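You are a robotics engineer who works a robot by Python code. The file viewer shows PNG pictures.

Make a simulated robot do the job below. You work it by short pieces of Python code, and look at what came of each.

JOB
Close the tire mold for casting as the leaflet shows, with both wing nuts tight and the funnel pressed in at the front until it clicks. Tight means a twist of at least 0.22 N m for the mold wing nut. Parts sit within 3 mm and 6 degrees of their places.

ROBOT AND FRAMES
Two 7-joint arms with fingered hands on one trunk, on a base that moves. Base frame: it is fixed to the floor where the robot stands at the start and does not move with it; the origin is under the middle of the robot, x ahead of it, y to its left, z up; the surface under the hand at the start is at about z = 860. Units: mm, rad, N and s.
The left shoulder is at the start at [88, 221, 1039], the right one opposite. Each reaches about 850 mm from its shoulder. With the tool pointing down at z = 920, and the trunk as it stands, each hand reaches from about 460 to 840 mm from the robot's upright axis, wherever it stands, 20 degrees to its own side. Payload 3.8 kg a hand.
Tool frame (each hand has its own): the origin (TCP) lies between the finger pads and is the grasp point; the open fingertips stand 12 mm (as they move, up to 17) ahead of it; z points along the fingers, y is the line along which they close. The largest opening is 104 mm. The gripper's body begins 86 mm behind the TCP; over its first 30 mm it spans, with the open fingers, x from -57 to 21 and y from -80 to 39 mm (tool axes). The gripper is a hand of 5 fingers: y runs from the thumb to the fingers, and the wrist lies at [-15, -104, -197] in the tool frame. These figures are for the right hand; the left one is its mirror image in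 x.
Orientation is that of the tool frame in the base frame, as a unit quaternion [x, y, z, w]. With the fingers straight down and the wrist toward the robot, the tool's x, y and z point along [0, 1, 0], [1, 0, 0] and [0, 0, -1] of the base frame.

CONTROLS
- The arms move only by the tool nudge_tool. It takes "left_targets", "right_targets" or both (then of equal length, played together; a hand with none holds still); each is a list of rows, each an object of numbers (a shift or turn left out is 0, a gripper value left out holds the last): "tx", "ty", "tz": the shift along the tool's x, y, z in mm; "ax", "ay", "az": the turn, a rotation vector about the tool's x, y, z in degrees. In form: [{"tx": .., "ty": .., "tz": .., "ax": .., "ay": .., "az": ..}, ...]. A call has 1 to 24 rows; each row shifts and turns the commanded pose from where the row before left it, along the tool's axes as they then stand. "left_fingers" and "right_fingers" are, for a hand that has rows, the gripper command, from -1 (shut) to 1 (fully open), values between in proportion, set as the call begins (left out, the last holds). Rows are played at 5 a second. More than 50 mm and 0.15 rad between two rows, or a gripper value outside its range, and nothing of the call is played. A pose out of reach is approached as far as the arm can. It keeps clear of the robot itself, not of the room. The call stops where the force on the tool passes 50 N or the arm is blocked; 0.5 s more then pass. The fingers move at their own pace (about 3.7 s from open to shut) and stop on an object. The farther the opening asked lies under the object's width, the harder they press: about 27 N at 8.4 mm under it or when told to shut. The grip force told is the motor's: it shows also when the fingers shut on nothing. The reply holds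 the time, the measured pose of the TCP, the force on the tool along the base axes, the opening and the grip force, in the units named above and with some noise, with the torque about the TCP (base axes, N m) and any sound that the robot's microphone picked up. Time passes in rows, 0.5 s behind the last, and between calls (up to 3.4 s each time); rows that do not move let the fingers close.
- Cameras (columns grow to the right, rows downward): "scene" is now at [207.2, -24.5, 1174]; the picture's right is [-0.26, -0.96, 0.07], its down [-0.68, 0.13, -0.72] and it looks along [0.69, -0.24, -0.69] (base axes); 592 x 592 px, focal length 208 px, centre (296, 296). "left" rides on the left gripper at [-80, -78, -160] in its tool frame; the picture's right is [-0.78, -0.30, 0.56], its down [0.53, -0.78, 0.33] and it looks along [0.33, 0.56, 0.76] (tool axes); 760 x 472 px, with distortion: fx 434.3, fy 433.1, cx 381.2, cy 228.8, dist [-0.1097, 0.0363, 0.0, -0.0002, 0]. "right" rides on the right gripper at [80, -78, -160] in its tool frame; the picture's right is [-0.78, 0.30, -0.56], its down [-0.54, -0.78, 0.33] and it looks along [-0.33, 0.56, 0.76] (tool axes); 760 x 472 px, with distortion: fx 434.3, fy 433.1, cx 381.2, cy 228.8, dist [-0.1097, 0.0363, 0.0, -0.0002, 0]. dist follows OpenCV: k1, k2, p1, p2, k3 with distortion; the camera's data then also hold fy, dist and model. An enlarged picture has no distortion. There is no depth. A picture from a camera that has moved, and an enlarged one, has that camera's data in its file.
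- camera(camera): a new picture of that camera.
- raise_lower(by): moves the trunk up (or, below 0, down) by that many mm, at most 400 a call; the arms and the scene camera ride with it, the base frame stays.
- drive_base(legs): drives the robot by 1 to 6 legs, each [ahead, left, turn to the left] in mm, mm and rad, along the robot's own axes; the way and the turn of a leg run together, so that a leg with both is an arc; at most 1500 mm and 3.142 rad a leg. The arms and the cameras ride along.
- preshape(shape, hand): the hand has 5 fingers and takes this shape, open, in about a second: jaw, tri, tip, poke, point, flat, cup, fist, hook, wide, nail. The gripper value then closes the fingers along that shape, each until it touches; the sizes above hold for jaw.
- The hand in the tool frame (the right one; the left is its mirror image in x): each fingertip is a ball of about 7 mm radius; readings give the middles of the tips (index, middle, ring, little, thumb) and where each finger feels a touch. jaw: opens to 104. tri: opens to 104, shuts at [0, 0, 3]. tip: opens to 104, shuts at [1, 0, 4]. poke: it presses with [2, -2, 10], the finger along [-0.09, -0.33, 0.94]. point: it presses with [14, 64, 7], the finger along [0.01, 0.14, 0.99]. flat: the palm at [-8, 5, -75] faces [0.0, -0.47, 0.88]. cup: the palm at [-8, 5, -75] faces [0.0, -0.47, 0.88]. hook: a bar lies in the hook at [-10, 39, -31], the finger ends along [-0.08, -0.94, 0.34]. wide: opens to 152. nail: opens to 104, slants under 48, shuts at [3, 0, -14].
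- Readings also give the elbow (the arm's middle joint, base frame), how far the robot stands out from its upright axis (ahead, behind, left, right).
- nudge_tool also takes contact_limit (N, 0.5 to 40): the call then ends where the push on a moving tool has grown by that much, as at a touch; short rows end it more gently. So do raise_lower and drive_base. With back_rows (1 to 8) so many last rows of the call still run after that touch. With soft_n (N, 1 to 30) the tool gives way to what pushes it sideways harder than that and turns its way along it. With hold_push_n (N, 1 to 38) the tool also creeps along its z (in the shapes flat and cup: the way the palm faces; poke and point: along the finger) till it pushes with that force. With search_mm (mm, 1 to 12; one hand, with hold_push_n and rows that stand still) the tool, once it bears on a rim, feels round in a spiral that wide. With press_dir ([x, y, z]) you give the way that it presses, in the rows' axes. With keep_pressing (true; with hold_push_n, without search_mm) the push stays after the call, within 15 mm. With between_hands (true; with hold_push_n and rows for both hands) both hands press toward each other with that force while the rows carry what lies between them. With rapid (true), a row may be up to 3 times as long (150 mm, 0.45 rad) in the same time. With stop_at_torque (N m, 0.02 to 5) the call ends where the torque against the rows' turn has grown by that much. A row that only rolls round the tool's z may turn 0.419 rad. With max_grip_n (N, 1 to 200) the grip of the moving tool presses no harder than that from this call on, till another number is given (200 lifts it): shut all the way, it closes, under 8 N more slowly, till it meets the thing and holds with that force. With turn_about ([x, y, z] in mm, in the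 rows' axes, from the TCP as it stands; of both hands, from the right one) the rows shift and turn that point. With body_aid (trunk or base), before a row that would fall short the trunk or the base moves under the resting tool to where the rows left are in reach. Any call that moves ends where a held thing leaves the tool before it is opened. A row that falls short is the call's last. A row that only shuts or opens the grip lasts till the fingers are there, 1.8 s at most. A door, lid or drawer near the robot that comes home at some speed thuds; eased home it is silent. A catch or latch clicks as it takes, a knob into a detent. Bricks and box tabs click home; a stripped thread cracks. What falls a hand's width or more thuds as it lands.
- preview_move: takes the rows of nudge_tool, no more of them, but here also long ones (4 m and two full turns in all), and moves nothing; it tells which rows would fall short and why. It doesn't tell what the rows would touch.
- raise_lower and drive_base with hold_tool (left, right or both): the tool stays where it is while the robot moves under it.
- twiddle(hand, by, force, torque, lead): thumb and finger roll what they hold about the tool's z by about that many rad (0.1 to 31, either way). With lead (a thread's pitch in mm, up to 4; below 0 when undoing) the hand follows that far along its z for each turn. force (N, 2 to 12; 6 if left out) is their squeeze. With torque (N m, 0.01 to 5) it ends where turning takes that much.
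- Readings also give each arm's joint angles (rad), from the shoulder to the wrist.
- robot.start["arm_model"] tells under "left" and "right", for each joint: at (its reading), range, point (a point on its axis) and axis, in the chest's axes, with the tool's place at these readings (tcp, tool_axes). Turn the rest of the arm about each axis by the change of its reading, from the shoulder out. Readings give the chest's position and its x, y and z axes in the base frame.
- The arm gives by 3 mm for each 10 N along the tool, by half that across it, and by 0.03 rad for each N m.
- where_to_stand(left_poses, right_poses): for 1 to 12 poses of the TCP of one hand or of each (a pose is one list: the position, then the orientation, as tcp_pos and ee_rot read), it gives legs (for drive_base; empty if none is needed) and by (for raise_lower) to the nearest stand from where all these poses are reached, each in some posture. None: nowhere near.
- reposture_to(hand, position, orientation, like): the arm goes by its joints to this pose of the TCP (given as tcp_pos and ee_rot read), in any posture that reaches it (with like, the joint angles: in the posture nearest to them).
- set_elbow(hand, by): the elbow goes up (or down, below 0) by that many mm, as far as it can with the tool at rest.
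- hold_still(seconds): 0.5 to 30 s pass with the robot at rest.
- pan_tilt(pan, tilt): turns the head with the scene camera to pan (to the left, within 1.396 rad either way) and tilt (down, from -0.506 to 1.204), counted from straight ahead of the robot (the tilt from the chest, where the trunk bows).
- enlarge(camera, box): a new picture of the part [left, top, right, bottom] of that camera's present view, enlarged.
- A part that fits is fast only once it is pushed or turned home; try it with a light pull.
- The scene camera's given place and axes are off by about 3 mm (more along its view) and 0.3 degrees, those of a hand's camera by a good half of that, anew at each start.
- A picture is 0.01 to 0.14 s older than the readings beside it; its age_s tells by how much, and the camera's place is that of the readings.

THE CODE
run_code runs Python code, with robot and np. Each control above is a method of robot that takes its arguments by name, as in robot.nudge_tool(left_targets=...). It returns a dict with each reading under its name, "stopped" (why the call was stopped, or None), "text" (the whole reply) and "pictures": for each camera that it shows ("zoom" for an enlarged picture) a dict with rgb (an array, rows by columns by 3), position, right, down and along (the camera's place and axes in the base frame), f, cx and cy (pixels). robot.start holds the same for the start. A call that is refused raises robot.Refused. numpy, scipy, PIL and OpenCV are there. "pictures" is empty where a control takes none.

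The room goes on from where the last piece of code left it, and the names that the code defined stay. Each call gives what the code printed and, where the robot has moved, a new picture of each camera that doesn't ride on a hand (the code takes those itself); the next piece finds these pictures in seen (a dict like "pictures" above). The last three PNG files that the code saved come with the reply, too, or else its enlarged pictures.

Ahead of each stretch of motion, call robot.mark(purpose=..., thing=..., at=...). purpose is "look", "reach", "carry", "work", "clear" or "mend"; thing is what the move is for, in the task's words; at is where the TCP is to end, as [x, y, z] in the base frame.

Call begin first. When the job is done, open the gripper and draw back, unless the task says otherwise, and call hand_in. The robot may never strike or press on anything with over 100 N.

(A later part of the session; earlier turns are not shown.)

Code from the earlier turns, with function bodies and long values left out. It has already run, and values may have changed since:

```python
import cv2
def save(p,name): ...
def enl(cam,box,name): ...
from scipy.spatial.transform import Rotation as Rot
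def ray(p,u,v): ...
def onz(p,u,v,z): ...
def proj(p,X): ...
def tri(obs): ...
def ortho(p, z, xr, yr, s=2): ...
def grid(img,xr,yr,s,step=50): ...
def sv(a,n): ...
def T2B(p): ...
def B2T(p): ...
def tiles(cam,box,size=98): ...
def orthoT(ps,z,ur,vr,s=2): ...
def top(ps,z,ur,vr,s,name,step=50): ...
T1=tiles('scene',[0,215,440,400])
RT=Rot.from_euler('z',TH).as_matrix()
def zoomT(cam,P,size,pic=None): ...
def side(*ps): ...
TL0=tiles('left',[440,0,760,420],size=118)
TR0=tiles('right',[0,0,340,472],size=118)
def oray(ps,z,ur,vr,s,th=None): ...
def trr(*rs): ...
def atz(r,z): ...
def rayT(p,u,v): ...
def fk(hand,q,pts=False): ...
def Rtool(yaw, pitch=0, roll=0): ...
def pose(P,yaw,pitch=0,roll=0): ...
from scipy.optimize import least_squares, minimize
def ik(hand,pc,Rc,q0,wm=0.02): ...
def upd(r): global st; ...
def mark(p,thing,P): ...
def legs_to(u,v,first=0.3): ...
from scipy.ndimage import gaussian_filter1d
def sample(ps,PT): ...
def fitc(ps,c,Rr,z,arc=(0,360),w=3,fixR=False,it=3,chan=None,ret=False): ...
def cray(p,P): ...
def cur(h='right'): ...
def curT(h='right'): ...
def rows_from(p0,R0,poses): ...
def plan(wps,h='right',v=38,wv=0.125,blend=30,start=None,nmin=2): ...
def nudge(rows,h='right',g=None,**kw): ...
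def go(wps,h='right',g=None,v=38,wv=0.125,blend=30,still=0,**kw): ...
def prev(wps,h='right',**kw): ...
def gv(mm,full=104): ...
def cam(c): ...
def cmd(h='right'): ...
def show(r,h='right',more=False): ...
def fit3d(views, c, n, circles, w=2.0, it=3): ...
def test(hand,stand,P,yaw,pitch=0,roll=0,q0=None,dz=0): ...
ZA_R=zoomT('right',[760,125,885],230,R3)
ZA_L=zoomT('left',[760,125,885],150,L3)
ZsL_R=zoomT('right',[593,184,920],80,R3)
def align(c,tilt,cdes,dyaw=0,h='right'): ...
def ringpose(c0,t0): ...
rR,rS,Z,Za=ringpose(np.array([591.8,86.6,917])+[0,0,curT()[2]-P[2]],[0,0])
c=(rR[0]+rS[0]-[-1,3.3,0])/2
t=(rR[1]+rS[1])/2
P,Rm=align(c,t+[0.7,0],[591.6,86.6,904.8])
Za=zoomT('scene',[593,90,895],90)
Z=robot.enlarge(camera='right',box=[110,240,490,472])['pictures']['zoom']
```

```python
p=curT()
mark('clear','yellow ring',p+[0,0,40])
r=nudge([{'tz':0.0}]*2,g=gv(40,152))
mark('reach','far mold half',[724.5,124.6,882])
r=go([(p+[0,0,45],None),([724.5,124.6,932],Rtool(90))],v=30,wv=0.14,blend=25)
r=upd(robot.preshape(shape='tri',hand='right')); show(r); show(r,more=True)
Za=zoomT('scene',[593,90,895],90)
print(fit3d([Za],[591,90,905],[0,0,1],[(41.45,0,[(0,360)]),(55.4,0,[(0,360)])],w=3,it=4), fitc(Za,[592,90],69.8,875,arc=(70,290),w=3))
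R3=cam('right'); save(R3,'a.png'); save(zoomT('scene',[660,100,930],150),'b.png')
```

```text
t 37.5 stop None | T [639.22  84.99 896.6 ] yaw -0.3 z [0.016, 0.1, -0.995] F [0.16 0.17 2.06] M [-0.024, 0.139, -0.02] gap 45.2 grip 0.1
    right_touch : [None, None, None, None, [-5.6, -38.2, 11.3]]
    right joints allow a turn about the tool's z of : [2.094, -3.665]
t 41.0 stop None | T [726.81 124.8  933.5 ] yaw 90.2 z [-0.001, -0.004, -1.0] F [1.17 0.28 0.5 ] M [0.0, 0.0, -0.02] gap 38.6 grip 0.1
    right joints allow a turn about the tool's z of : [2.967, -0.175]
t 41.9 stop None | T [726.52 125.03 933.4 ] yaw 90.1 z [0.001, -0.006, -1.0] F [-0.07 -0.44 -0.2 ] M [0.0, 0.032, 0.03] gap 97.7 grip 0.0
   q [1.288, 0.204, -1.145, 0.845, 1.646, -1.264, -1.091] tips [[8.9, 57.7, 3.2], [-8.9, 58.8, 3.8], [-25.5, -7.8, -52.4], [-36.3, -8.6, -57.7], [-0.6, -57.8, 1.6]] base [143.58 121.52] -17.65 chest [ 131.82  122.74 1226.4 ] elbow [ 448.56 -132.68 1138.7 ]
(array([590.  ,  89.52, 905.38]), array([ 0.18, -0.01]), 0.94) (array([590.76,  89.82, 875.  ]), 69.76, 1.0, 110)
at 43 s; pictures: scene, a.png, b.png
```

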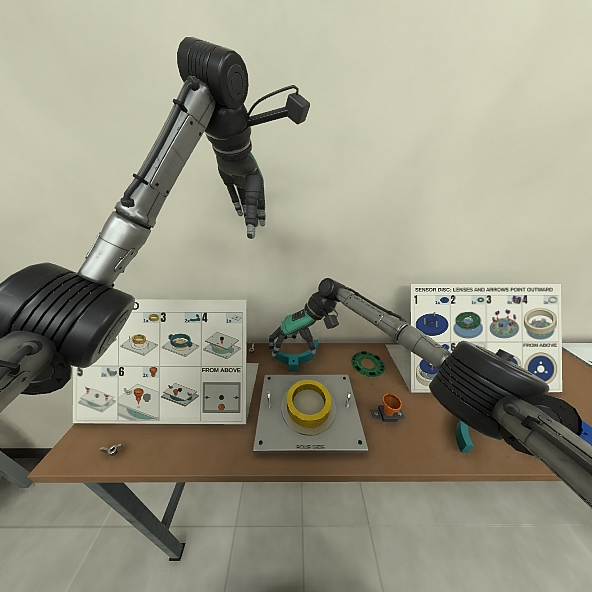

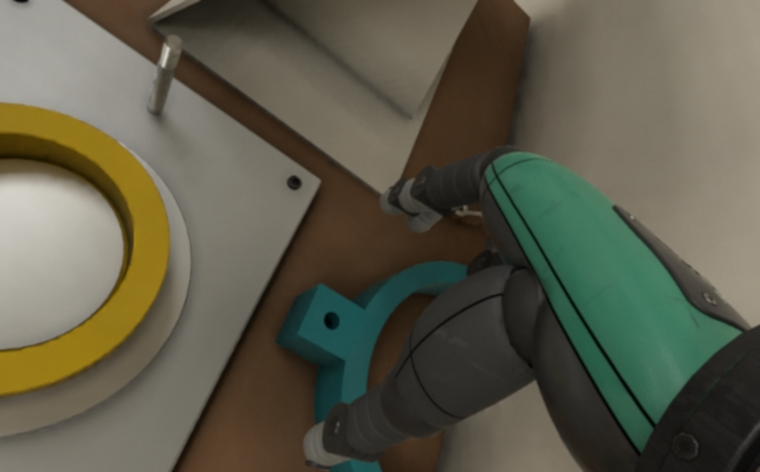

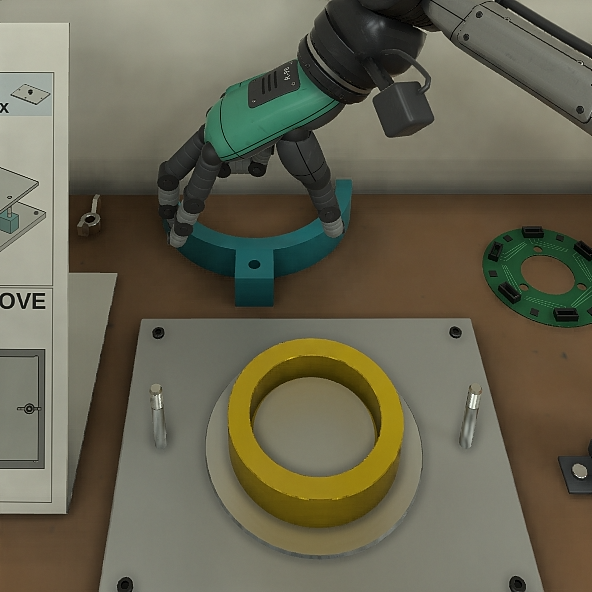

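```python
def arcpts(c,Rr,a0,a1,z=0,step=2.0,sgn=1):
    n=max(6,int(abs(np.radians(a1-a0))*Rr/step)); a=np.radians(np.linspace(a0,a1,n))
    N=np.stack([np.cos(a),np.sin(a),0*a],1); return np.c_[np.array([c[0],c[1],z])+Rr*N,sgn*N]
def linepts(a,b,nrm,step=1.0,m=1.0):
    a=np.array(a,float);b=np.array(b,float);Ln=np.linalg.norm(b-a);n=max(2,int(Ln/step)); t=np.linspace(m/Ln,1-m/Ln,n)[:,None]
    return np.c_[a+(b-a)*t,np.tile(nrm,(n,1))]
def Rpose(x): return Rot.from_rotvec(np.radians([x[3],x[4],0])).as_matrix()@Rot.from_euler('z',x[5],degrees=True).as_matrix()
def fitm(views,M,x0,free=(0,1,2,3,4,5),w=3.0,it=4,offs=None,gmin=0.0,draw=None,mask=None):
    x=np.array(x0,float); free=list(free); offs=offs or [np.zeros(3)]*len(views)
    for k in range(it):
        ww=max(w/2**k,0.7); Rm=Rpose(x); obs=[]; s=np.linspace(-ww,ww,61)
        for p,of in zip(views,offs):
            P=M[:,:3]@Rm.T+x[:3]+of; N=M[:,3:6]@Rm.T; PT=P[:,None]+N[:,None]*s[None,:,None]
            I=sample(p,PT); ok=~np.isnan(I).any((1,2)); I=np.nan_to_num(I)
            g=np.linalg.norm(gaussian_filter1d(I,max(1,0.2/(s[1]-s[0])),axis=1,order=1,mode='nearest'),axis=2)/(s[1]-s[0])
            j=g.argmax(1); ar=np.arange(len(M)); ok&=(j>1)&(j<59)&(g.max(1)>gmin)
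            if mask is not None: ok&=mask(I[ar,np.clip(j-int(0.6/(s[1]-s[0])),0,60)])
            o=B2T((p[0] if isinstance(p,list) else p)['position']); obs.append((o-of,PT[ar,j][ok]-o,M[ok]))
        def f(y):
            xx=x.copy();xx[free]=y;Rm=Rpose(xx);out=[]
            for o,D,Mm in obs:
                ol=(o-xx[:3])@Rm; Dl=D@Rm; Q=ol+Dl*((Mm[:,2]-ol[2])/Dl[:,2])[:,None]; out.append(((Q-Mm[:,:3])*Mm[:,3:6]).sum(1))
            return np.concatenate(out)
        sol=least_squares(f,x[free],loss='cauchy',f_scale=0.6 if k==0 else 0.2); x[free]=sol.x
    res=f(x[free])
    if draw:
        ims=[]
        for p,of in zip(views,offs):
            im=p['rgb'].copy()
            for q in proj(p,T2B(M[::2,:3]@Rpose(x).T+x[:3]+of)): cv2.circle(im,(int(q[0]),int(q[1])),1,(255,0,0),-1)
            ims.append(cv2.copyMakeBorder(im,0,max(0,760-im.shape[0]),0,0,0)[:600])
        sv(np.concatenate(ims,1),draw)
    return x,round(float(np.mean(np.abs(res)<0.3)),2),len(res)
ZA=zoomT('right',[745,125,890],220,R3)
print(fitc(ZA,[726,125],4.6,893,w=2.5),fitc(ZA_R,[726,125],4.6,893,w=2.5),fitc(ZA_L,[725.5,123.5],4.6,893,w=1.0))
print(fitc(ZA_R,[824,124],70,893,arc=(100,265),w=2.5),fitc(ZA_R,[824,124],84,893,arc=[(110,165),(195,265)],w=2.5))
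print(fitc(TL0,[824,123],70,893,arc=(100,260),w=2.5),fitc(TL0,[824,123],84,893,arc=[(130,165),(195,230)],w=2.5),fitc(TL0,[726,123],4.6,893,w=2.5))
sv(side(orthoT(TL0,893,(700,840),(30,220),4),orthoT(ZA,893,(700,840),(30,220),4)),'a.png')
```

```text
(array([725.61, 124.47, 893.  ]), 4.58, 1.0, 180) (array([725.84, 125.11, 893.  ]), 4.54, 1.0, 180) (array([725.31, 123.61, 893.  ]), 4.56, 1.0, 180)
(array([824.92, 124.  , 893.  ]), 71.02, 1.0, 83) (array([824.73, 123.94, 893.  ]), 84.93, 0.97, 63)
(array([825.25, 122.74, 893.  ]), 70.89, 0.99, 80) (array([825.01, 122.76, 893.  ]), 84.62, 1.0, 36) (array([726.45, 123.34, 893.  ]), 4.61, 1.0, 180)
at 45 s; pictures: a.png
```

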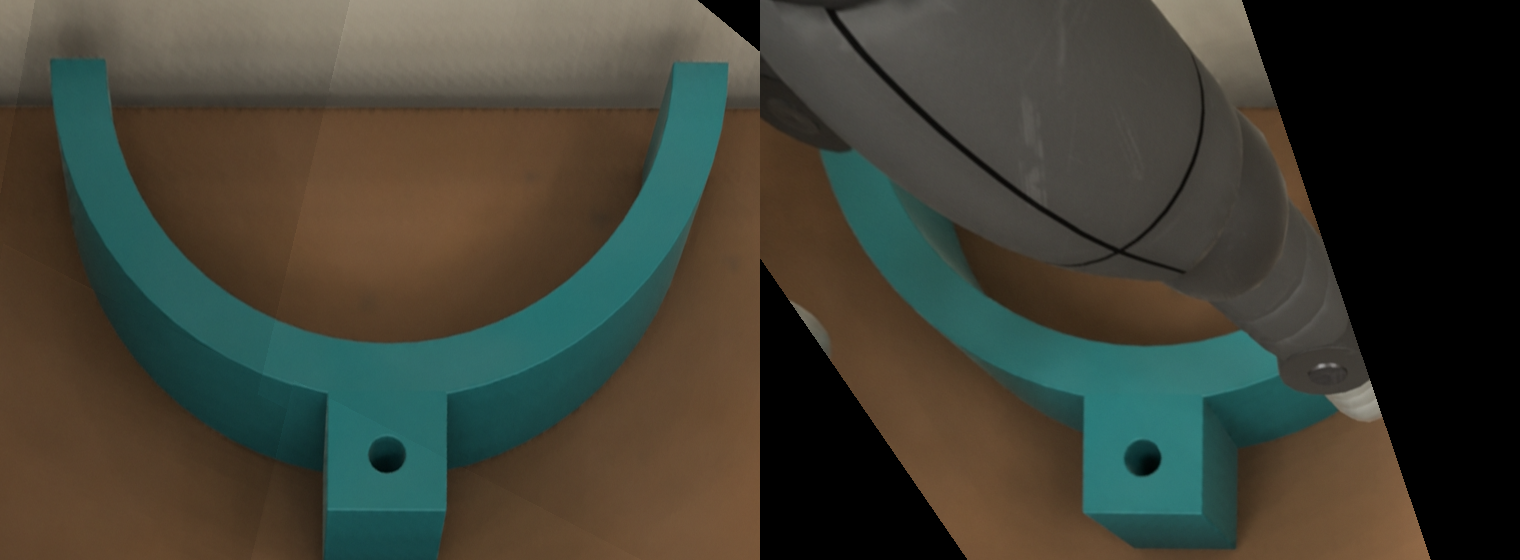

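```python
HC=-98.7
HALF=np.r_[arcpts([HC,0],70.9,-88,88,sgn=-1),arcpts([HC,0],84.8,-88,-12),arcpts([HC,0],84.8,12,88),arcpts([0,0],4.6,0,355,step=0.7,sgn=-1),
  linepts([-15,15,0],[14,15,0],[0,1,0]),linepts([-15,-15,0],[14,-15,0],[0,-1,0]),linepts([14,-15,0],[14,15,0],[1,0,0]),
  linepts([HC,71,0],[HC,84.8,0],[-1,0,0]),linepts([HC,-71,0],[HC,-84.8,0],[-1,0,0])]
teal=lambda I:(I[:,1]>I[:,0]*1.45)&(I[:,2]>I[:,0]*1.4)
print(fitm([ZA],HALF,[725.6,124.5,893,0,0,179.5],mask=teal))
mark('reach','far mold half',[725.2,124.5,883])
r=go([([725.2,124.5,883],Rtool(89.5))],v=9,g=gv(46)); show(r,more=True)
if np.linalg.norm(curT()-[725.2,124.5,883])<2.5 and not r['stopped']:
    r=nudge([{'tz':0.0}]*2,g=-1,max_grip_n=20); show(r,more=True)
R3=cam('right'); save(R3,'a.png'); save(zoomT('scene',[730,125,910],70),'b.png')
```

```text
(array([725.8 , 124.58, 892.63,  -0.28,  -0.73, 179.29]), 0.98, 235)
t 46.7 stop None | T [725.59 122.73 880.6 ] yaw 89.6 z [0.001, -0.004, -1.0] F [-0.76 -0.25 -0.3 ] M [0.013, 0.025, 0.0] gap 45.4 grip 0.0
    right joints allow a turn about the tool's z of : [2.793, -0.175]
   q [1.232, 0.168, -1.178, 0.747, 1.662, -1.19, -1.178] tips [[9.3, 29.6, 4.5], [-8.9, 30.3, 4.4], [-24.8, -7.2, -54.8], [-36.8, -8.5, -61.7], [-0.2, -30.6, 3.0]] base [143.58 121.52] -17.65 chest [ 132.76  120.84 1227.9 ] elbow [ 446.47 -124.   1121.8 ]
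at 47 s; pictures: scene, a.png, b.png
```

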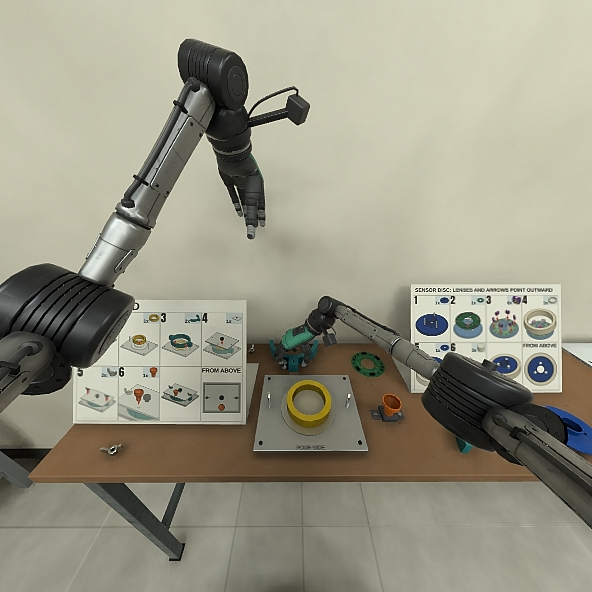

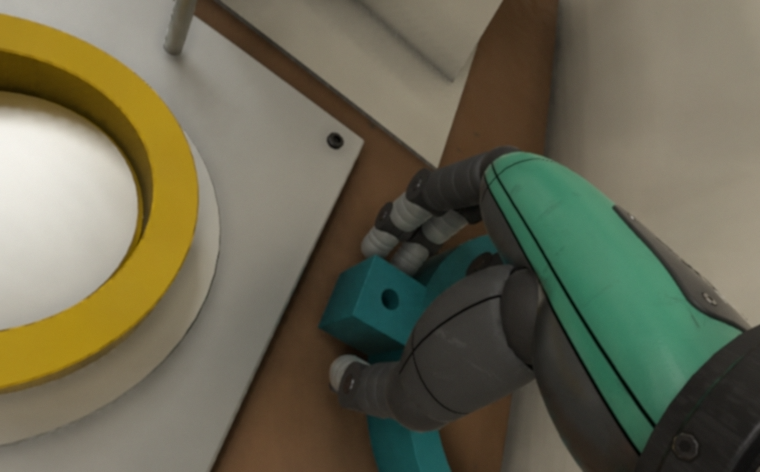

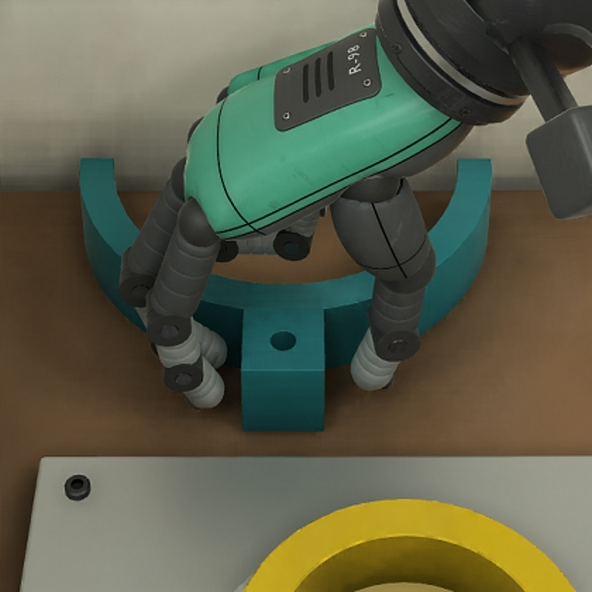

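```python
r=go([([725.3,124.4,882],None)],g=-1,max_grip_n=20,still=2); show(r,more=True)
SO=np.array([-1.0,3.3,0])
def halfpose(x0,w=4,draw='a.png',size=130):
    Rm=Rpose(x0); c=np.array(x0[:3])+Rm@[-42,0,0]
    Zs=zoomT('scene',c+SO,size); Rr=cam('right')
    Zr=robot.enlarge(camera='right',box=[20,100,560,472])['pictures']['zoom']
    a=fitm([Zs],HALF,x0,offs=[SO],mask=teal,w=w,gmin=4,it=5); b=fitm([Zr],HALF,a[0],mask=teal,w=w,gmin=4,it=5); c=fitm([Zs,Zr],HALF,b[0],offs=[SO,np.zeros(3)],mask=teal,w=2,gmin=4,draw=draw)
    print('S',a);print('R',b);print('both',c); return a[0],b[0],c[0],Zs,Zr
if 20<r['right_finger_gap']<33 and r['right_gripper_force']>12:
    mark('carry','far mold half',[592,185,895])
    p=curT(); r=go([(p+[-3,0,30],None)],v=14)
    hp=halfpose(np.r_[np.array([725.7,124.5,893])+curT()-p,0,0,179.4])
```

```text
t 48.0 stop None | T [724.84 124.69 879.2 ] yaw 89.6 z [0.001, -0.004, -1.0] F [-0.04  0.27  0.22] M [0.034, -0.041, -0.01] gap 26.3 grip 20.1
    right_touch : [[9.3, 14.1, 3.8], [-9.3, 14.9, 4.6], None, None, [0.0, -15.5, 2.6]]
    right joints allow a turn about the tool's z of : [2.793, -0.175]
   q [1.23, 0.169, -1.18, 0.757, 1.658, -1.187, -1.171] tips [[9.3, 19.0, 3.4], [-7.4, 20.4, 4.2], [-24.8, -7.0, -55.6], [-35.6, -7.9, -62.3], [0.3, -20.8, 2.3]] base [143.58 121.52] -17.65 chest [ 132.79  120.74 1227.9 ] elbow [ 446.47 -124.   1121.8 ]
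t 49.3 stop None | T [721.72 125.25 911.5 ] yaw 89.6 z [0.001, -0.004, -1.0] F [-0.18  0.89 -1.2 ] M [0.003, 0.022, 0.01] gap 23.4 grip 20.2
    right_touch : [[9.0, 15.4, 4.0], [-9.4, 14.4, 4.1], None, None, [0.0, -14.9, 2.7]]
    right joints allow a turn about the tool's z of : [2.967, -0.349]
S (array([723.09, 125.69, 924.67,  -0.52,   5.34, 179.79]), 0.77, 284)
R (array([725.69, 125.28, 923.  ,  -0.05,   7.06, 181.02]), 0.81, 169)
both (array([725.64, 125.77, 922.11,  -0.15,   5.42, 179.89]), 0.71, 445)
at 49 s; pictures: scene, a.png
```

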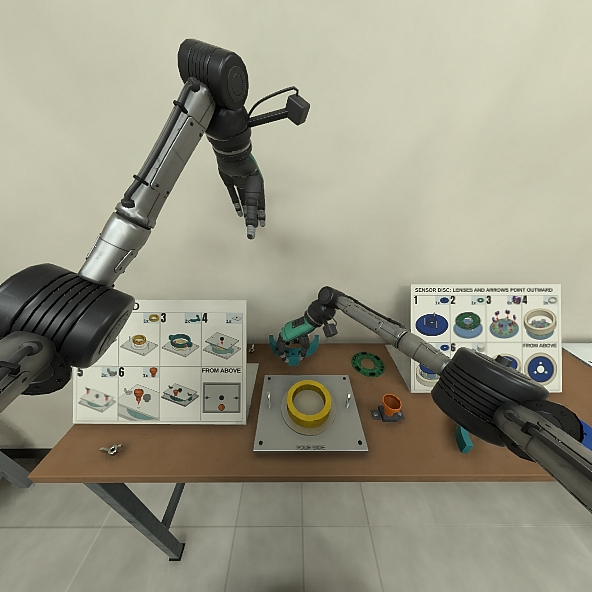

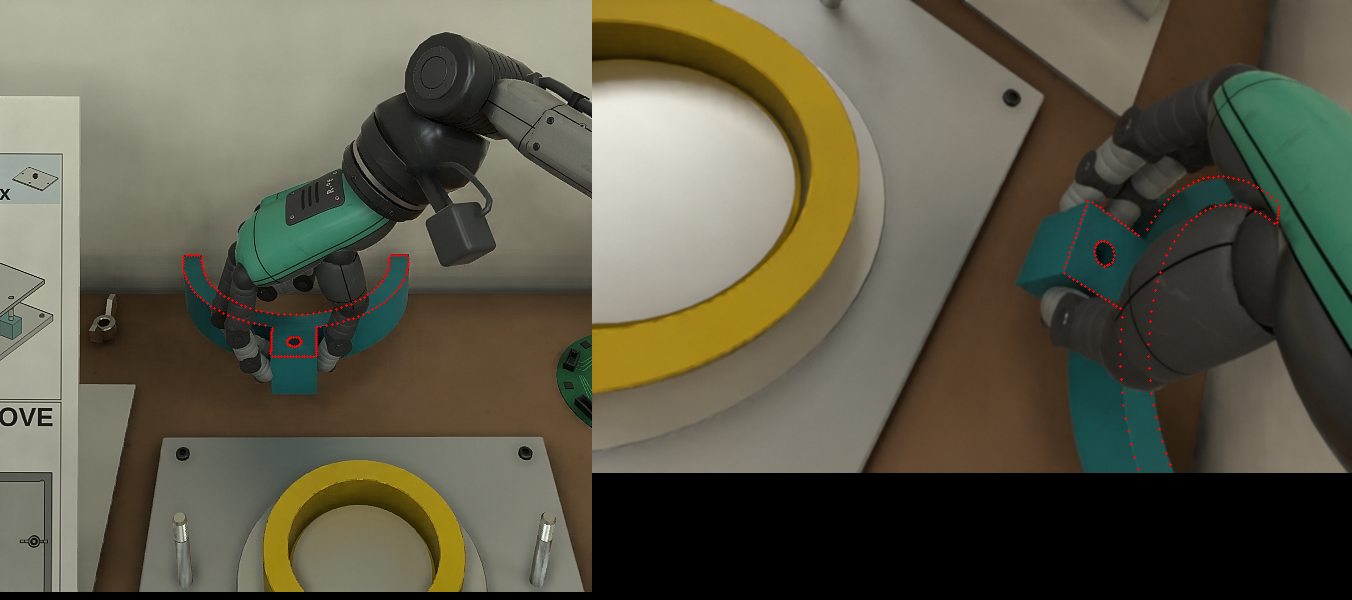

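```python
r=upd(robot.hold_still(seconds=0.5)); show(r); show(r,more=True)
hp=halfpose(hp[2])
```

```text
t 49.8 stop None | T [721.66 125.44 911.2 ] yaw 89.6 z [-0.001, -0.004, -1.0] F [-0.06  0.19 -1.34] M [0.019, 0.038, 0.01] gap 23.4 grip 20.4
    right_touch : [[8.5, 15.4, 4.1], [-8.9, 15.4, 4.9], None, None, [0.6, -15.1, 2.9]]
   q [1.258, 0.213, -1.166, 0.859, 1.649, -1.223, -1.093] tips [[9.3, 19.0, 3.4], [-8.9, 18.9, 4.1], [-25.2, -5.2, -64.6], [-36.8, -5.9, -69.9], [0.0, -19.9, 2.9]] base [143.58 121.52] -17.65 chest [ 132.79  120.74 1227.9 ] elbow [ 446.46 -133.68 1130.1 ]
S (array([722.89, 125.78, 924.48,  -0.37,   5.31, 179.87]), 0.82, 274)
R (array([726.51, 126.04, 921.62,   0.55,   5.65, 180.27]), 0.8, 171)
both (array([725.43, 125.89, 921.95,  -0.5 ,   5.22, 179.84]), 0.7, 444)
at 50 s; pictures: scene, a.png
```

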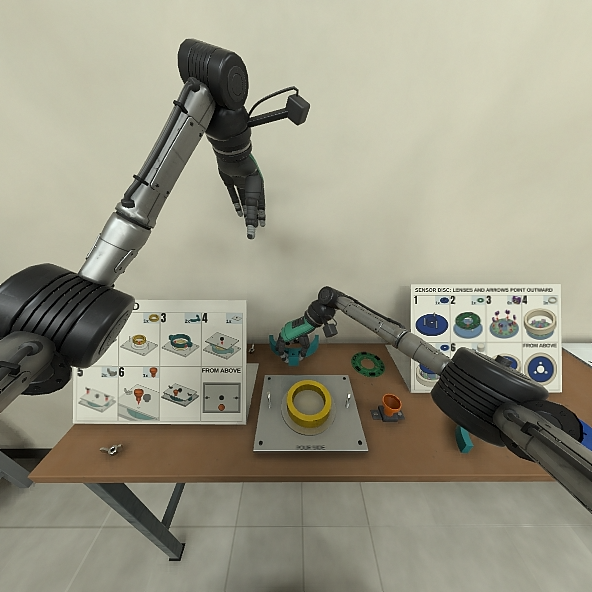

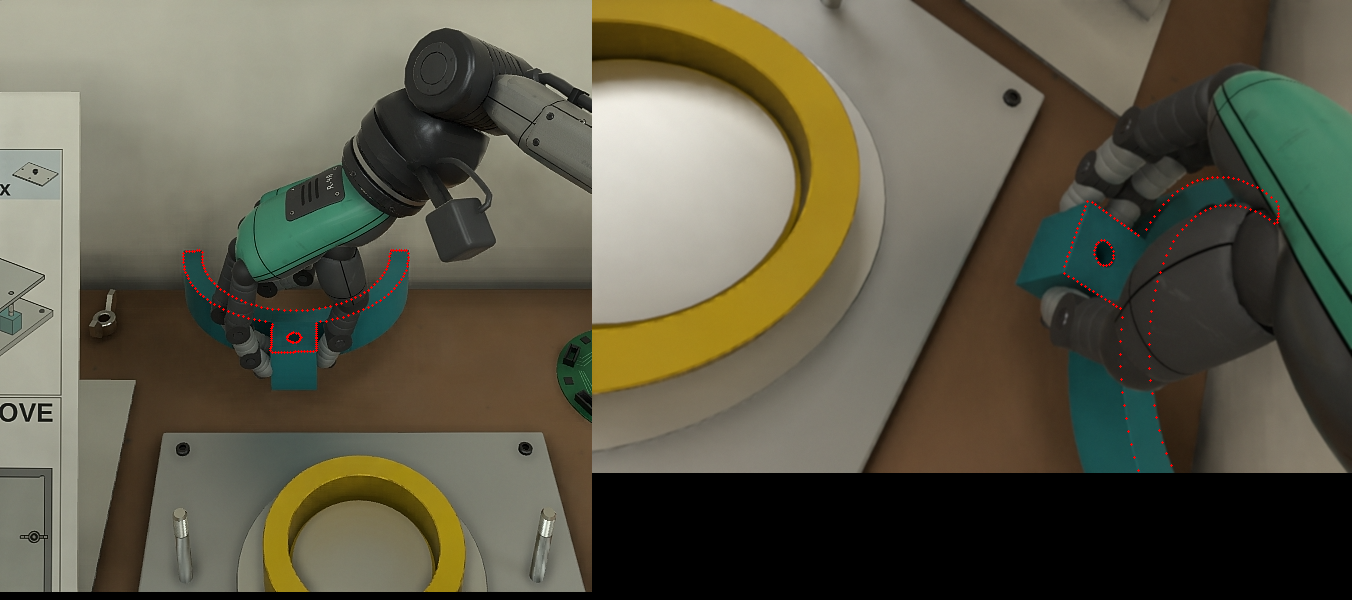

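```python
ZsL_S=zoomT('scene',[592,188,915],40); ZsR_S=zoomT('scene',[592,-9,915],40)
ims=[orthoT(p,928,(582,602),(vc-10,vc+10),14) for p,vc in [(TL0,185),(ZsL_R,185),(ZsL_S,188),(ZsR_S,-9),(TR0,-12)]]
sv(side(*[grid(i,(582,602),(vc-10,vc+10),14,5) for i,vc in zip(ims,[185,185,188,-9,-12])]),'a.png')
for p,c in [(TL0,[592,183.5]),(ZsL_R,[592,185]),(ZsL_S,[591,188.5]),(ZsR_S,[591,-9]),(TR0,[592,-12])]:
    print(fitc(p,c,3.2,928,w=1.5),B2T((p[0] if isinstance(p,list) else p)['position']))
sv(side(ZsL_S,ZsR_S),'b.png')
```

```text
(array([592.8 , 183.44, 928.  ]), 3.97, 1.0, 180) [ 475.3   152.96 1283.4 ]
(array([593.15, 185.87, 928.  ]), 3.48, 0.73, 179) [ 565.85  176.18 1144.7 ]
(array([590.6 , 189.16, 928.  ]), 2.98, 1.0, 180) [ 264.79  121.26 1385.8 ]
(array([591.36,  -9.45, 928.  ]), 3.03, 0.84, 180) [ 264.79  121.26 1385.8 ]
(array([591.68, -12.93, 928.  ]), 2.98, 0.96, 180) [ 445.69 -189.55 1339.4 ]
at 50 s; pictures: a.png, b.png
```

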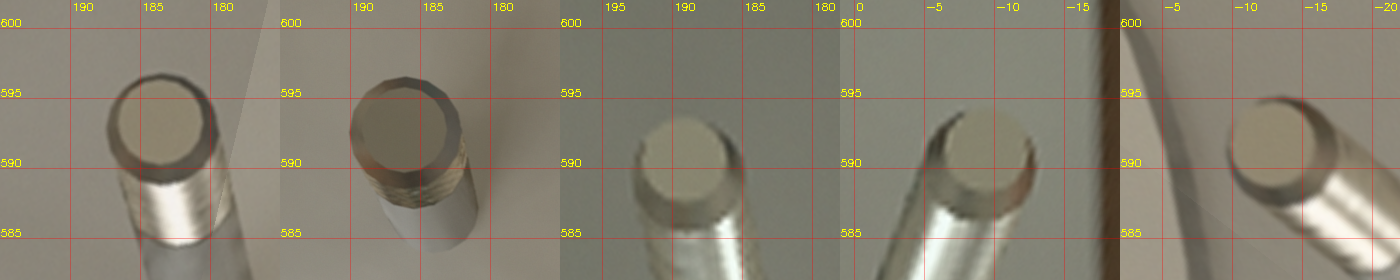

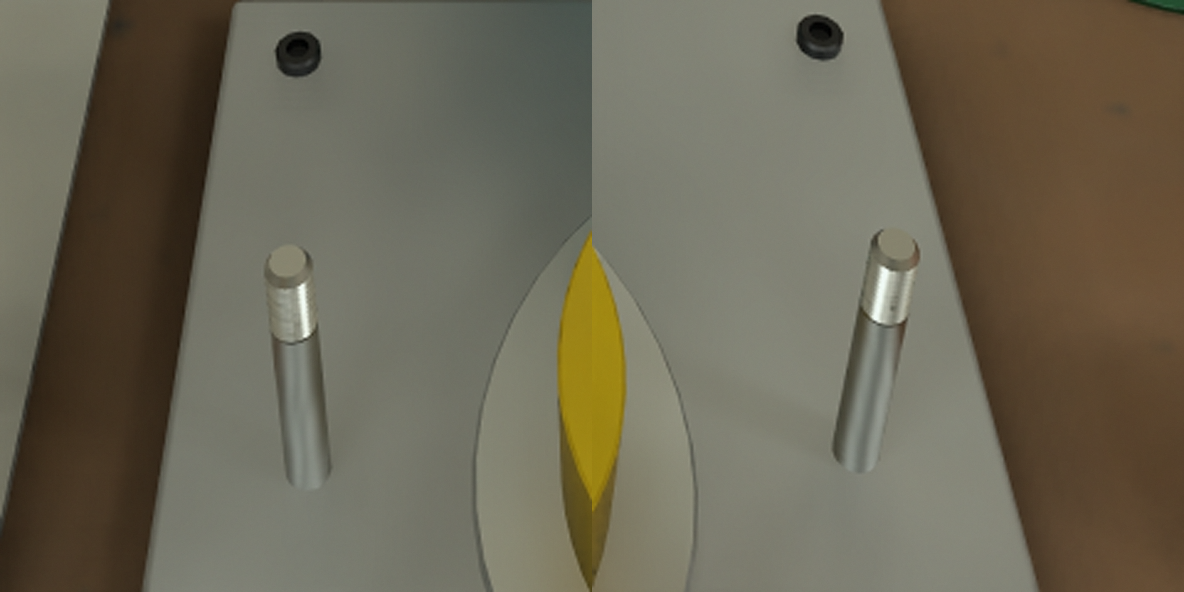

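```python
def tool_for(x,xd,h='right'):
    D=Rpose(xd)@Rpose(x).T
    return np.array(xd[:3],float)+D@(curT(h)-np.array(x[:3])), RT@D@RT.T@cur(h)[1]
xd=np.array([592.6,185.7,969,0,0,89.85])
P,Rm=tool_for(hp[2],xd); print(P)
W=[([700,130,955],None),(P+[0,0,12],Rm),(P,Rm)]
prev(W,v=30,wv=0.13,blend=20)
mark('carry','far mold half',P-[0,0,64])
r=go(W,v=30,wv=0.13,blend=20); show(r,more=True)
hp=halfpose(xd)
```

```text
[592.25 188.48 957.94]
16 rows: every row is in reach
right fingertips at the last pose, as now bent (base frame): [[642.0, -2.0, 954.0], [637.0, -19.0, 956.0], [610.0, -21.0, 1026.0], [606.0, -32.0, 1032.0], [603.0, 1.0, 956.0]]
t 53.3 stop None | T [593.89 187.29 958.4 ] yaw -0.5 z [0.012, -0.088, -0.996] F [ 0.34 -0.41 -1.  ] M [0.079, -0.016, 0.0] gap 23.0 grip 20.5
    right_touch : [[8.7, 13.6, 4.4], [-7.1, 15.0, 3.6], None, None, [0.1, -14.9, 3.2]]
    right joints allow a turn about the tool's z of : [1.745, -3.142]
   q [1.239, 0.215, -1.408, 1.796, 0.534, -1.735, 1.393] tips [[9.3, 19.0, 3.4], [-7.3, 19.0, 4.4], [-24.9, -3.3, -65.0], [-36.8, -5.9, -69.9], [0.0, -19.9, 2.9]] base [143.58 121.52] -17.65 chest [ 133.01  120.71 1227.4 ] elbow [ 445.65 -132.15 1120.6 ]
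S (array([591.82, 185.63, 970.33,   0.19,  -0.39,  91.07]), 0.94, 190)
R (array([593.54, 184.64, 968.92,  -1.03,  -0.9 ,  90.25]), 0.94, 173)
both (array([592.79, 185.41, 970.08,  -0.38,  -0.48,  90.33]), 0.8, 359)
at 53 s; pictures: scene, a.png
```

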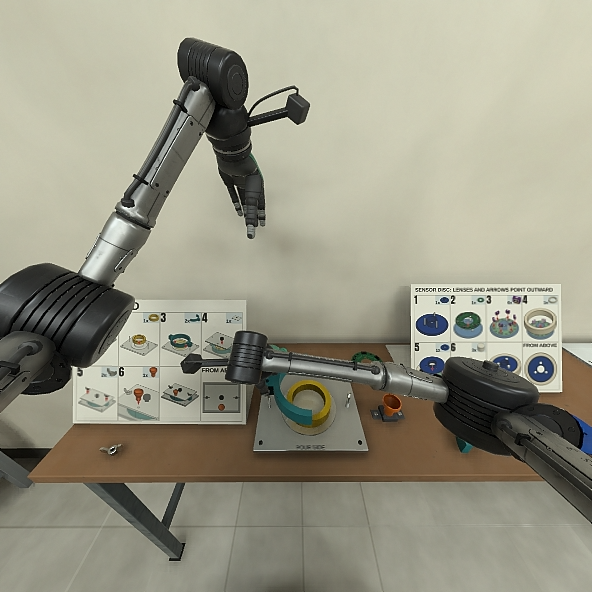

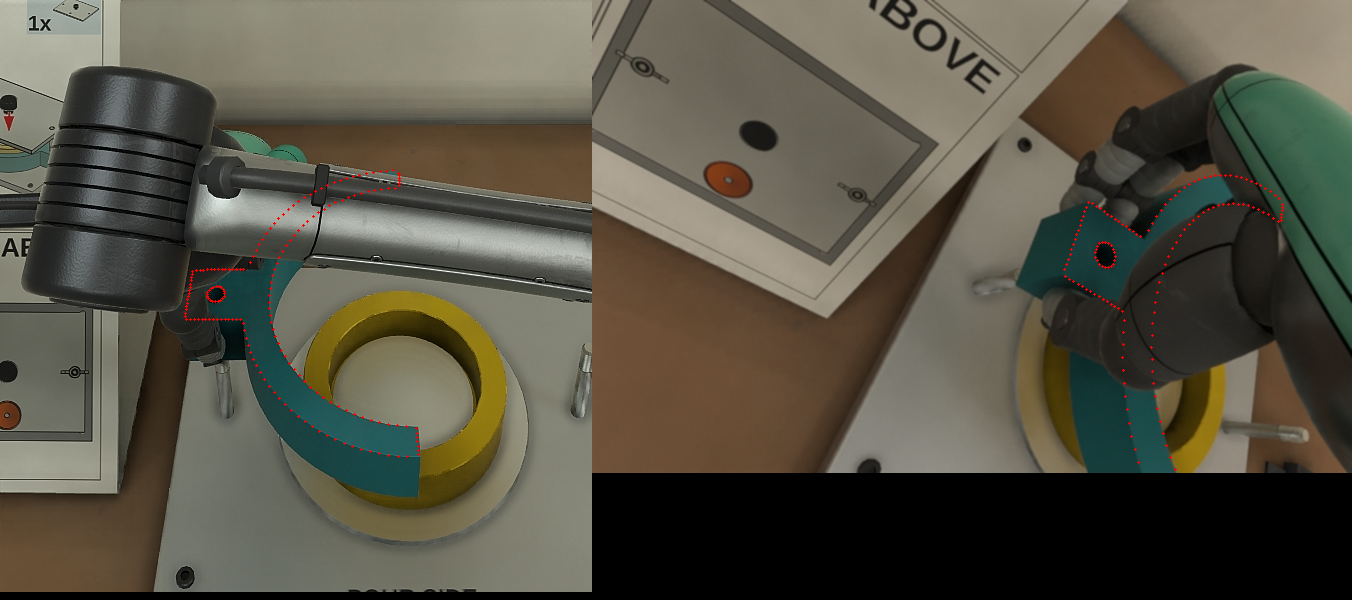

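```python
x=hp[2].copy(); x[5]=90.6
xd=np.array([592.4,185.8,964,0,0,89.85]); P,Rm=tool_for(x,xd)
r=go([(P,Rm),(P-[0,0,51],Rm)],v=5,wv=0.03,blend=0,contact_limit=6)
xe=xd.copy(); xe[2]+=curT()[2]-P[2]
hp=halfpose(xe,size=110)
print(fitc(hp[3],[591,90],69.8,875,arc=(200,300),w=2))
```

```text
t 56.4 stop None | T [593.07 187.86 902.3 ] yaw -1.1 z [0.002, -0.078, -0.997] F [-0.02 -3.16  0.6 ] M [0.076, -0.039, 0.0] gap 23.7 grip 20.0
    right_touch : [[8.4, 14.4, 4.5], [-8.5, 15.6, 3.7], None, None, [0.1, -14.6, 3.3]]
    right joints allow a turn about the tool's z of : [1.745, -2.967]
S (array([591.37, 186.14, 913.05,   0.2 ,   0.07,  90.73]), 0.97, 194)
R (array([592.7 , 183.96, 913.71,  -1.03,  -0.31,  90.06]), 0.81, 160)
both (array([591.03, 185.97, 916.84,   0.46,   0.63,  89.64]), 0.74, 333)
(array([590.46,  89.34, 875.  ]), 69.29, 0.86, 50)
at 56 s; pictures: scene, a.png
```

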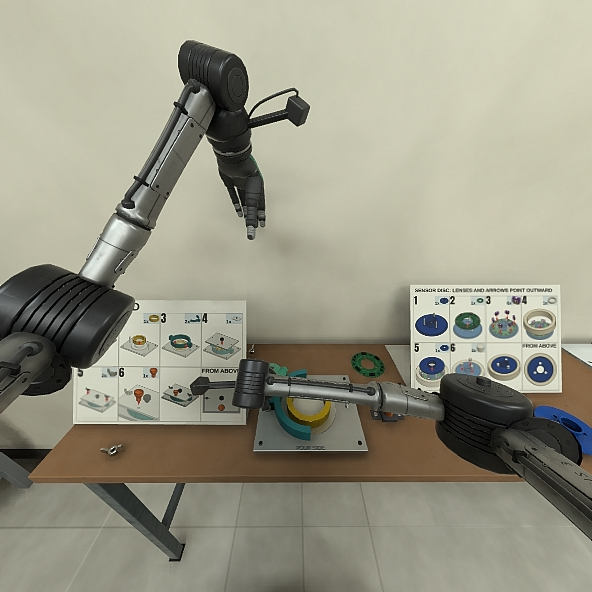

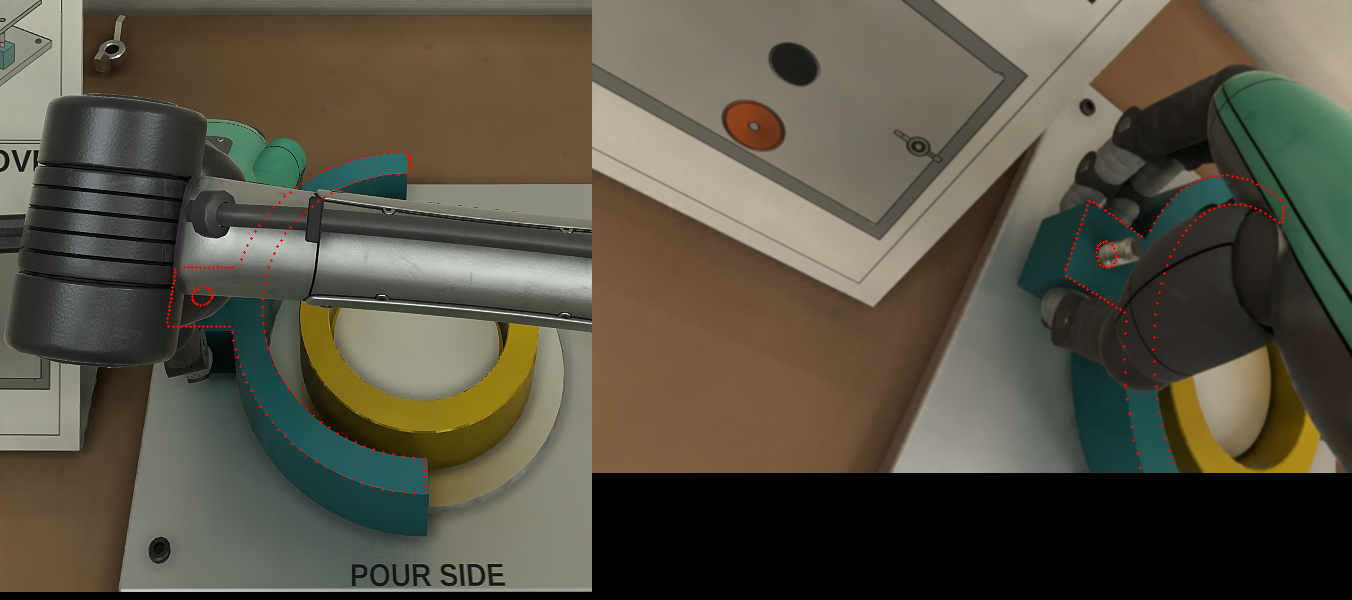

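```python
x=hp[0].copy(); xd=x+[0,-0.7,-2,0,0,-0.45]; P,Rm=tool_for(x,xd)
r=go([(P,Rm),(P-[0,0,8.5],Rm)],v=3,wv=0.03,blend=0,contact_limit=6)
xe=xd.copy(); xe[2]+=curT()[2]-P[2]
hp=halfpose(xe,size=110)
```

```text
t 57.9 stop None | T [593.39 187.55 892.  ] yaw -1.6 z [-0.002, -0.076, -0.997] F [-0.72 -2.97  3.8 ] M [0.038, 0.012, 0.01] gap 23.8 grip 20.1
    right_touch : [[8.8, 14.5, 4.6], [-8.2, 14.3, 2.9], None, None, [0.1, -16.2, 3.3]]
    right joints allow a turn about the tool's z of : [1.571, -2.967]
S (array([591.34, 186.05, 904.28,  -0.8 ,  -0.44,  89.39]), 0.94, 199)
R (array([592.4 , 185.15, 904.68,  -2.41,  -0.94,  88.67]), 0.9, 155)
both (array([591.61, 185.88, 905.94,  -0.93,  -0.13,  88.58]), 0.82, 339)
at 58 s; pictures: scene, a.png
```

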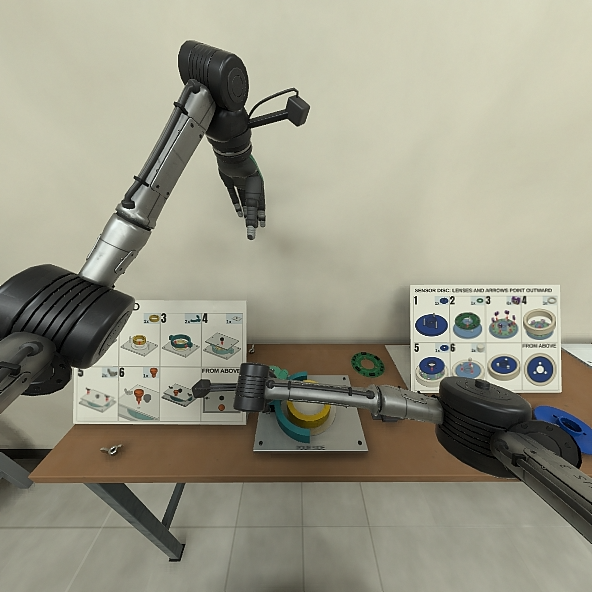

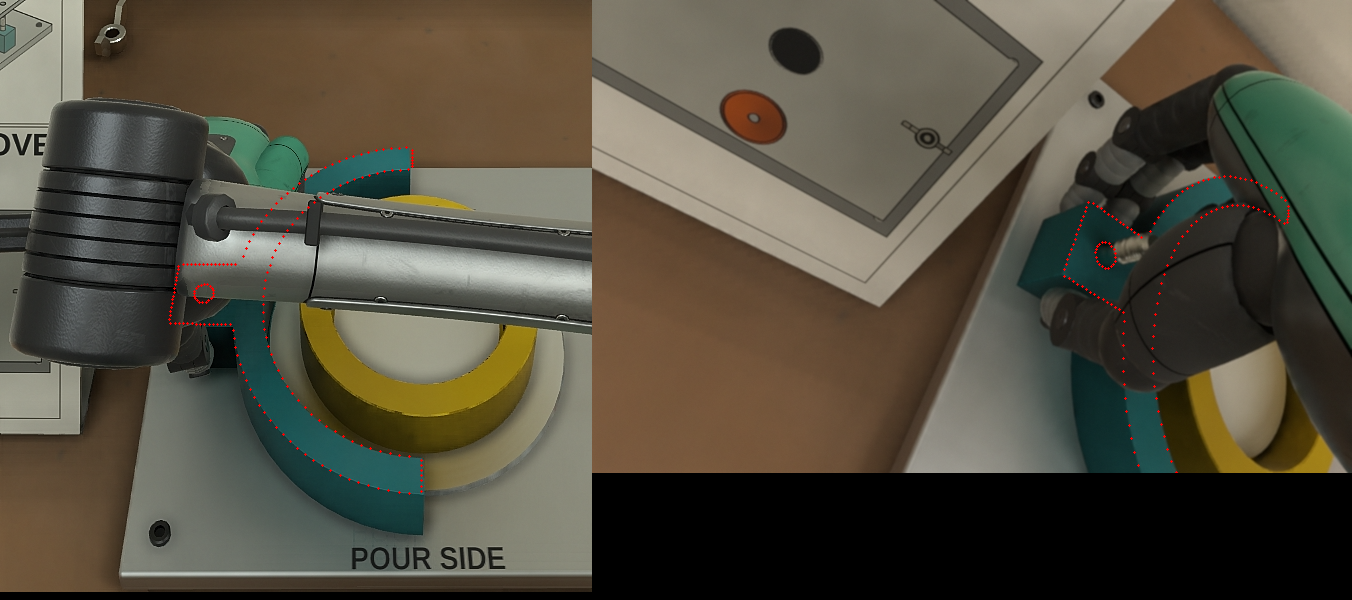

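```python
xB=fitm([TR0],HALF,[582,-337,893,0,0,-5],free=(0,1,5),mask=teal,gmin=4,w=4)
print(xB, fitm([T1],HALF,xB[0],free=(0,1,5),mask=teal,gmin=4,w=6,it=5))
xB=xB[0]
x=hp[0].copy(); P,Rm=tool_for(x,x+[0,-0.5,0,0.4,0.2,0.45])
r=go([(P,Rm)],v=3,wv=0.03,blend=0)
p=curT()
mark('clear','far mold half',p+[0,0,55])
r=nudge([{'tz':0.0}],g=gv(48))
mark('reach','near mold half',[xB[0],xB[1],882])
W=[(p+[0,3,70],None),([xB[0],xB[1]+60,958],Rtool(90+xB[5])),([xB[0],xB[1],922],None)]
r=go(W,v=42,wv=0.14,blend=25); show(r,more=True)
Zs=zoomT('scene',[592,100,890],130)
print(fitm([Zs],HALF,[592,186,905,0,0,90],offs=[SO],mask=teal,gmin=4))
R3=cam('right'); ZB=zoomT('right',[565,-337,890],260,R3)
print(fitm([ZB],HALF,xB,free=(0,1,5),mask=teal,gmin=4,draw='b.png'))
save(Zs,'a.png')
```

```text
(array([ 580.6 , -336.55,  893.  ,    0.  ,    0.  ,   -5.48]), 1.0, 286) (array([ 581.12, -328.78,  893.  ,    0.  ,    0.  ,   -4.92]), 0.81, 342)
t 58.5 stop None | T [593.16 187.26 892.  ] yaw -1.0 z [-0.006, -0.072, -0.997] F [ 0.24 -1.08  2.8 ] M [0.063, -0.032, -0.02] gap 23.8 grip 19.8
    right_touch : [[8.8, 14.8, 4.6], [-8.3, 15.1, 3.4], None, None, [0.0, -15.7, 2.9]]
    right joints allow a turn about the tool's z of : [1.745, -2.967]
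t 60.4 stop None | T [593.32 187.1  892.  ] yaw -1.0 z [-0.008, -0.074, -0.997] F [-0.02 -0.01  0.34] M [-0.019, 0.025, 0.01] gap 47.9 grip 0.0
    right joints allow a turn about the tool's z of : [1.745, -2.967]
t 64.1 stop None | T [ 576.52 -334.94  920.9 ] yaw 84.3 z [0.001, 0.006, -1.0] F [-0.29 -0.41  0.3 ] M [-0.003, -0.022, -0.02] gap 47.9 grip 0.1
    right joints allow a turn about the tool's z of : [1.222, -1.571]
   q [1.101, 1.311, -1.211, 1.21, 2.161, -1.426, -1.707] tips [[7.9, 30.9, 4.1], [-8.6, 30.3, 3.7], [-24.8, -7.3, -56.1], [-37.8, -8.2, -61.4], [-0.6, -31.5, 3.3]] base [143.58 121.52] -17.65 chest [ 132.03  120.5  1227.9 ] elbow [ 264.85 -374.7  1183.8 ]
(array([590.36, 185.91, 905.2 ,  -0.52,  -0.56,  89.57]), 0.88, 354)
(array([ 582.2 , -335.37,  893.  ,    0.  ,    0.  ,   -5.39]), 0.85, 275)
at 64 s; pictures: scene, b.png, a.png
```

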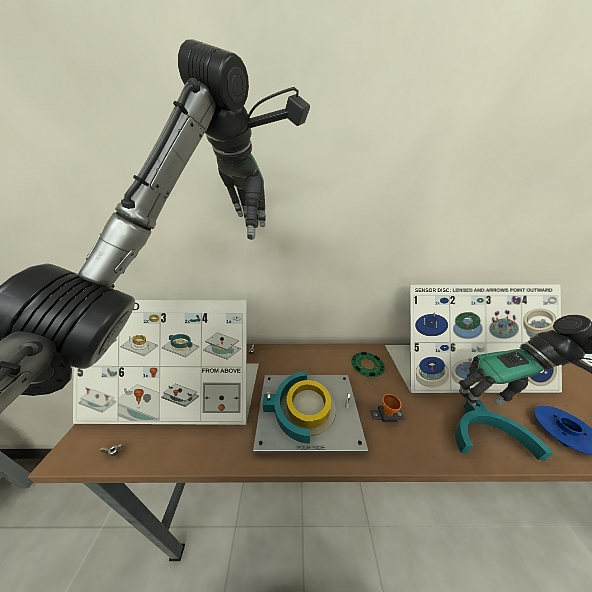

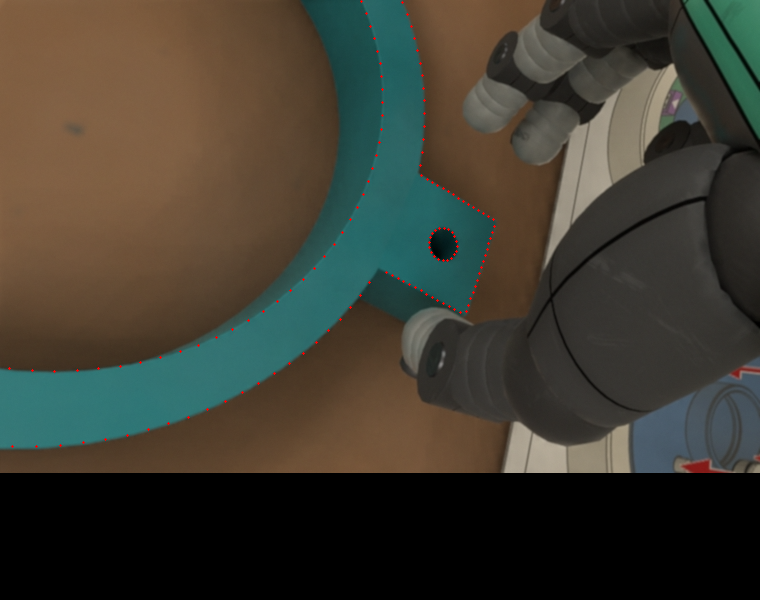

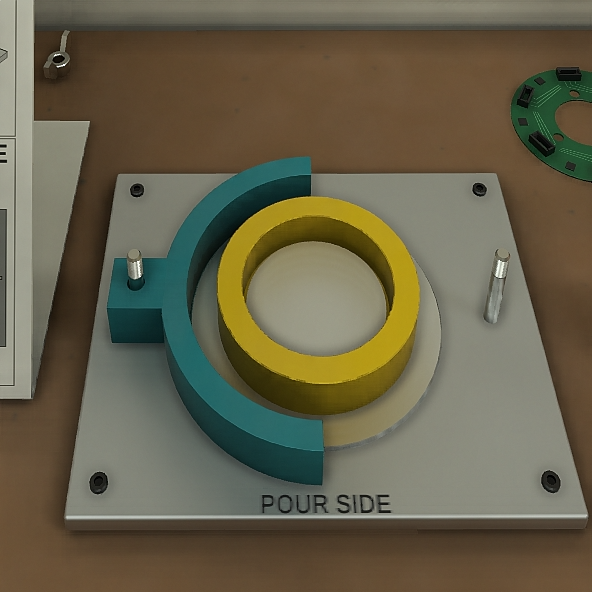

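```python
Sx=cam('scene'); Lx=cam('left')
a=zoomT('scene',[665,100,885],36,Sx); b=zoomT('scene',[515,92,885],44,Sx); c=zoomT('scene',[585,185,890],44,Sx)
sv(side(a,b,c),'a.png')
d=zoomT('left',[630,120,895],170,Lx); save(d,'b.png')
Zs=zoomT('scene',[592,125,890],84,Sx)
print(fitm([Zs],HALF,[591,186,905,0,0,90],offs=[SO],mask=teal,gmin=4), fitc(Zs,[591,90],69.8,875,arc=(185,240),w=2,fixR=True))
print(fit3d([Zs],[591,90,905],[0,0,1],[(41.45,0,[(0,360)]),(55.4,0,[(0,200)])],w=3,it=4))
print(fitm([d],HALF,[591,184,905,0,0,90],mask=teal,gmin=4),fitc(d,[592,85],41.5,905,arc=(-30,130),w=3))
```

```text
(array([590.34, 185.88, 905.19,  -0.56,  -0.55,  89.57]), 0.97, 354) (array([590.81,  89.82, 875.  ]), 69.8, 1.0, 28)
(array([589.84,  89.55, 905.6 ]), array([ 0.13, -0.08]), 0.91)
(array([590.37, 183.78, 903.34,  -1.07,  -5.72,  89.25]), 0.86, 173) (array([591.4 ,  84.11, 905.  ]), 41.42, 1.0, 72)
at 64 s; pictures: a.png, b.png
```

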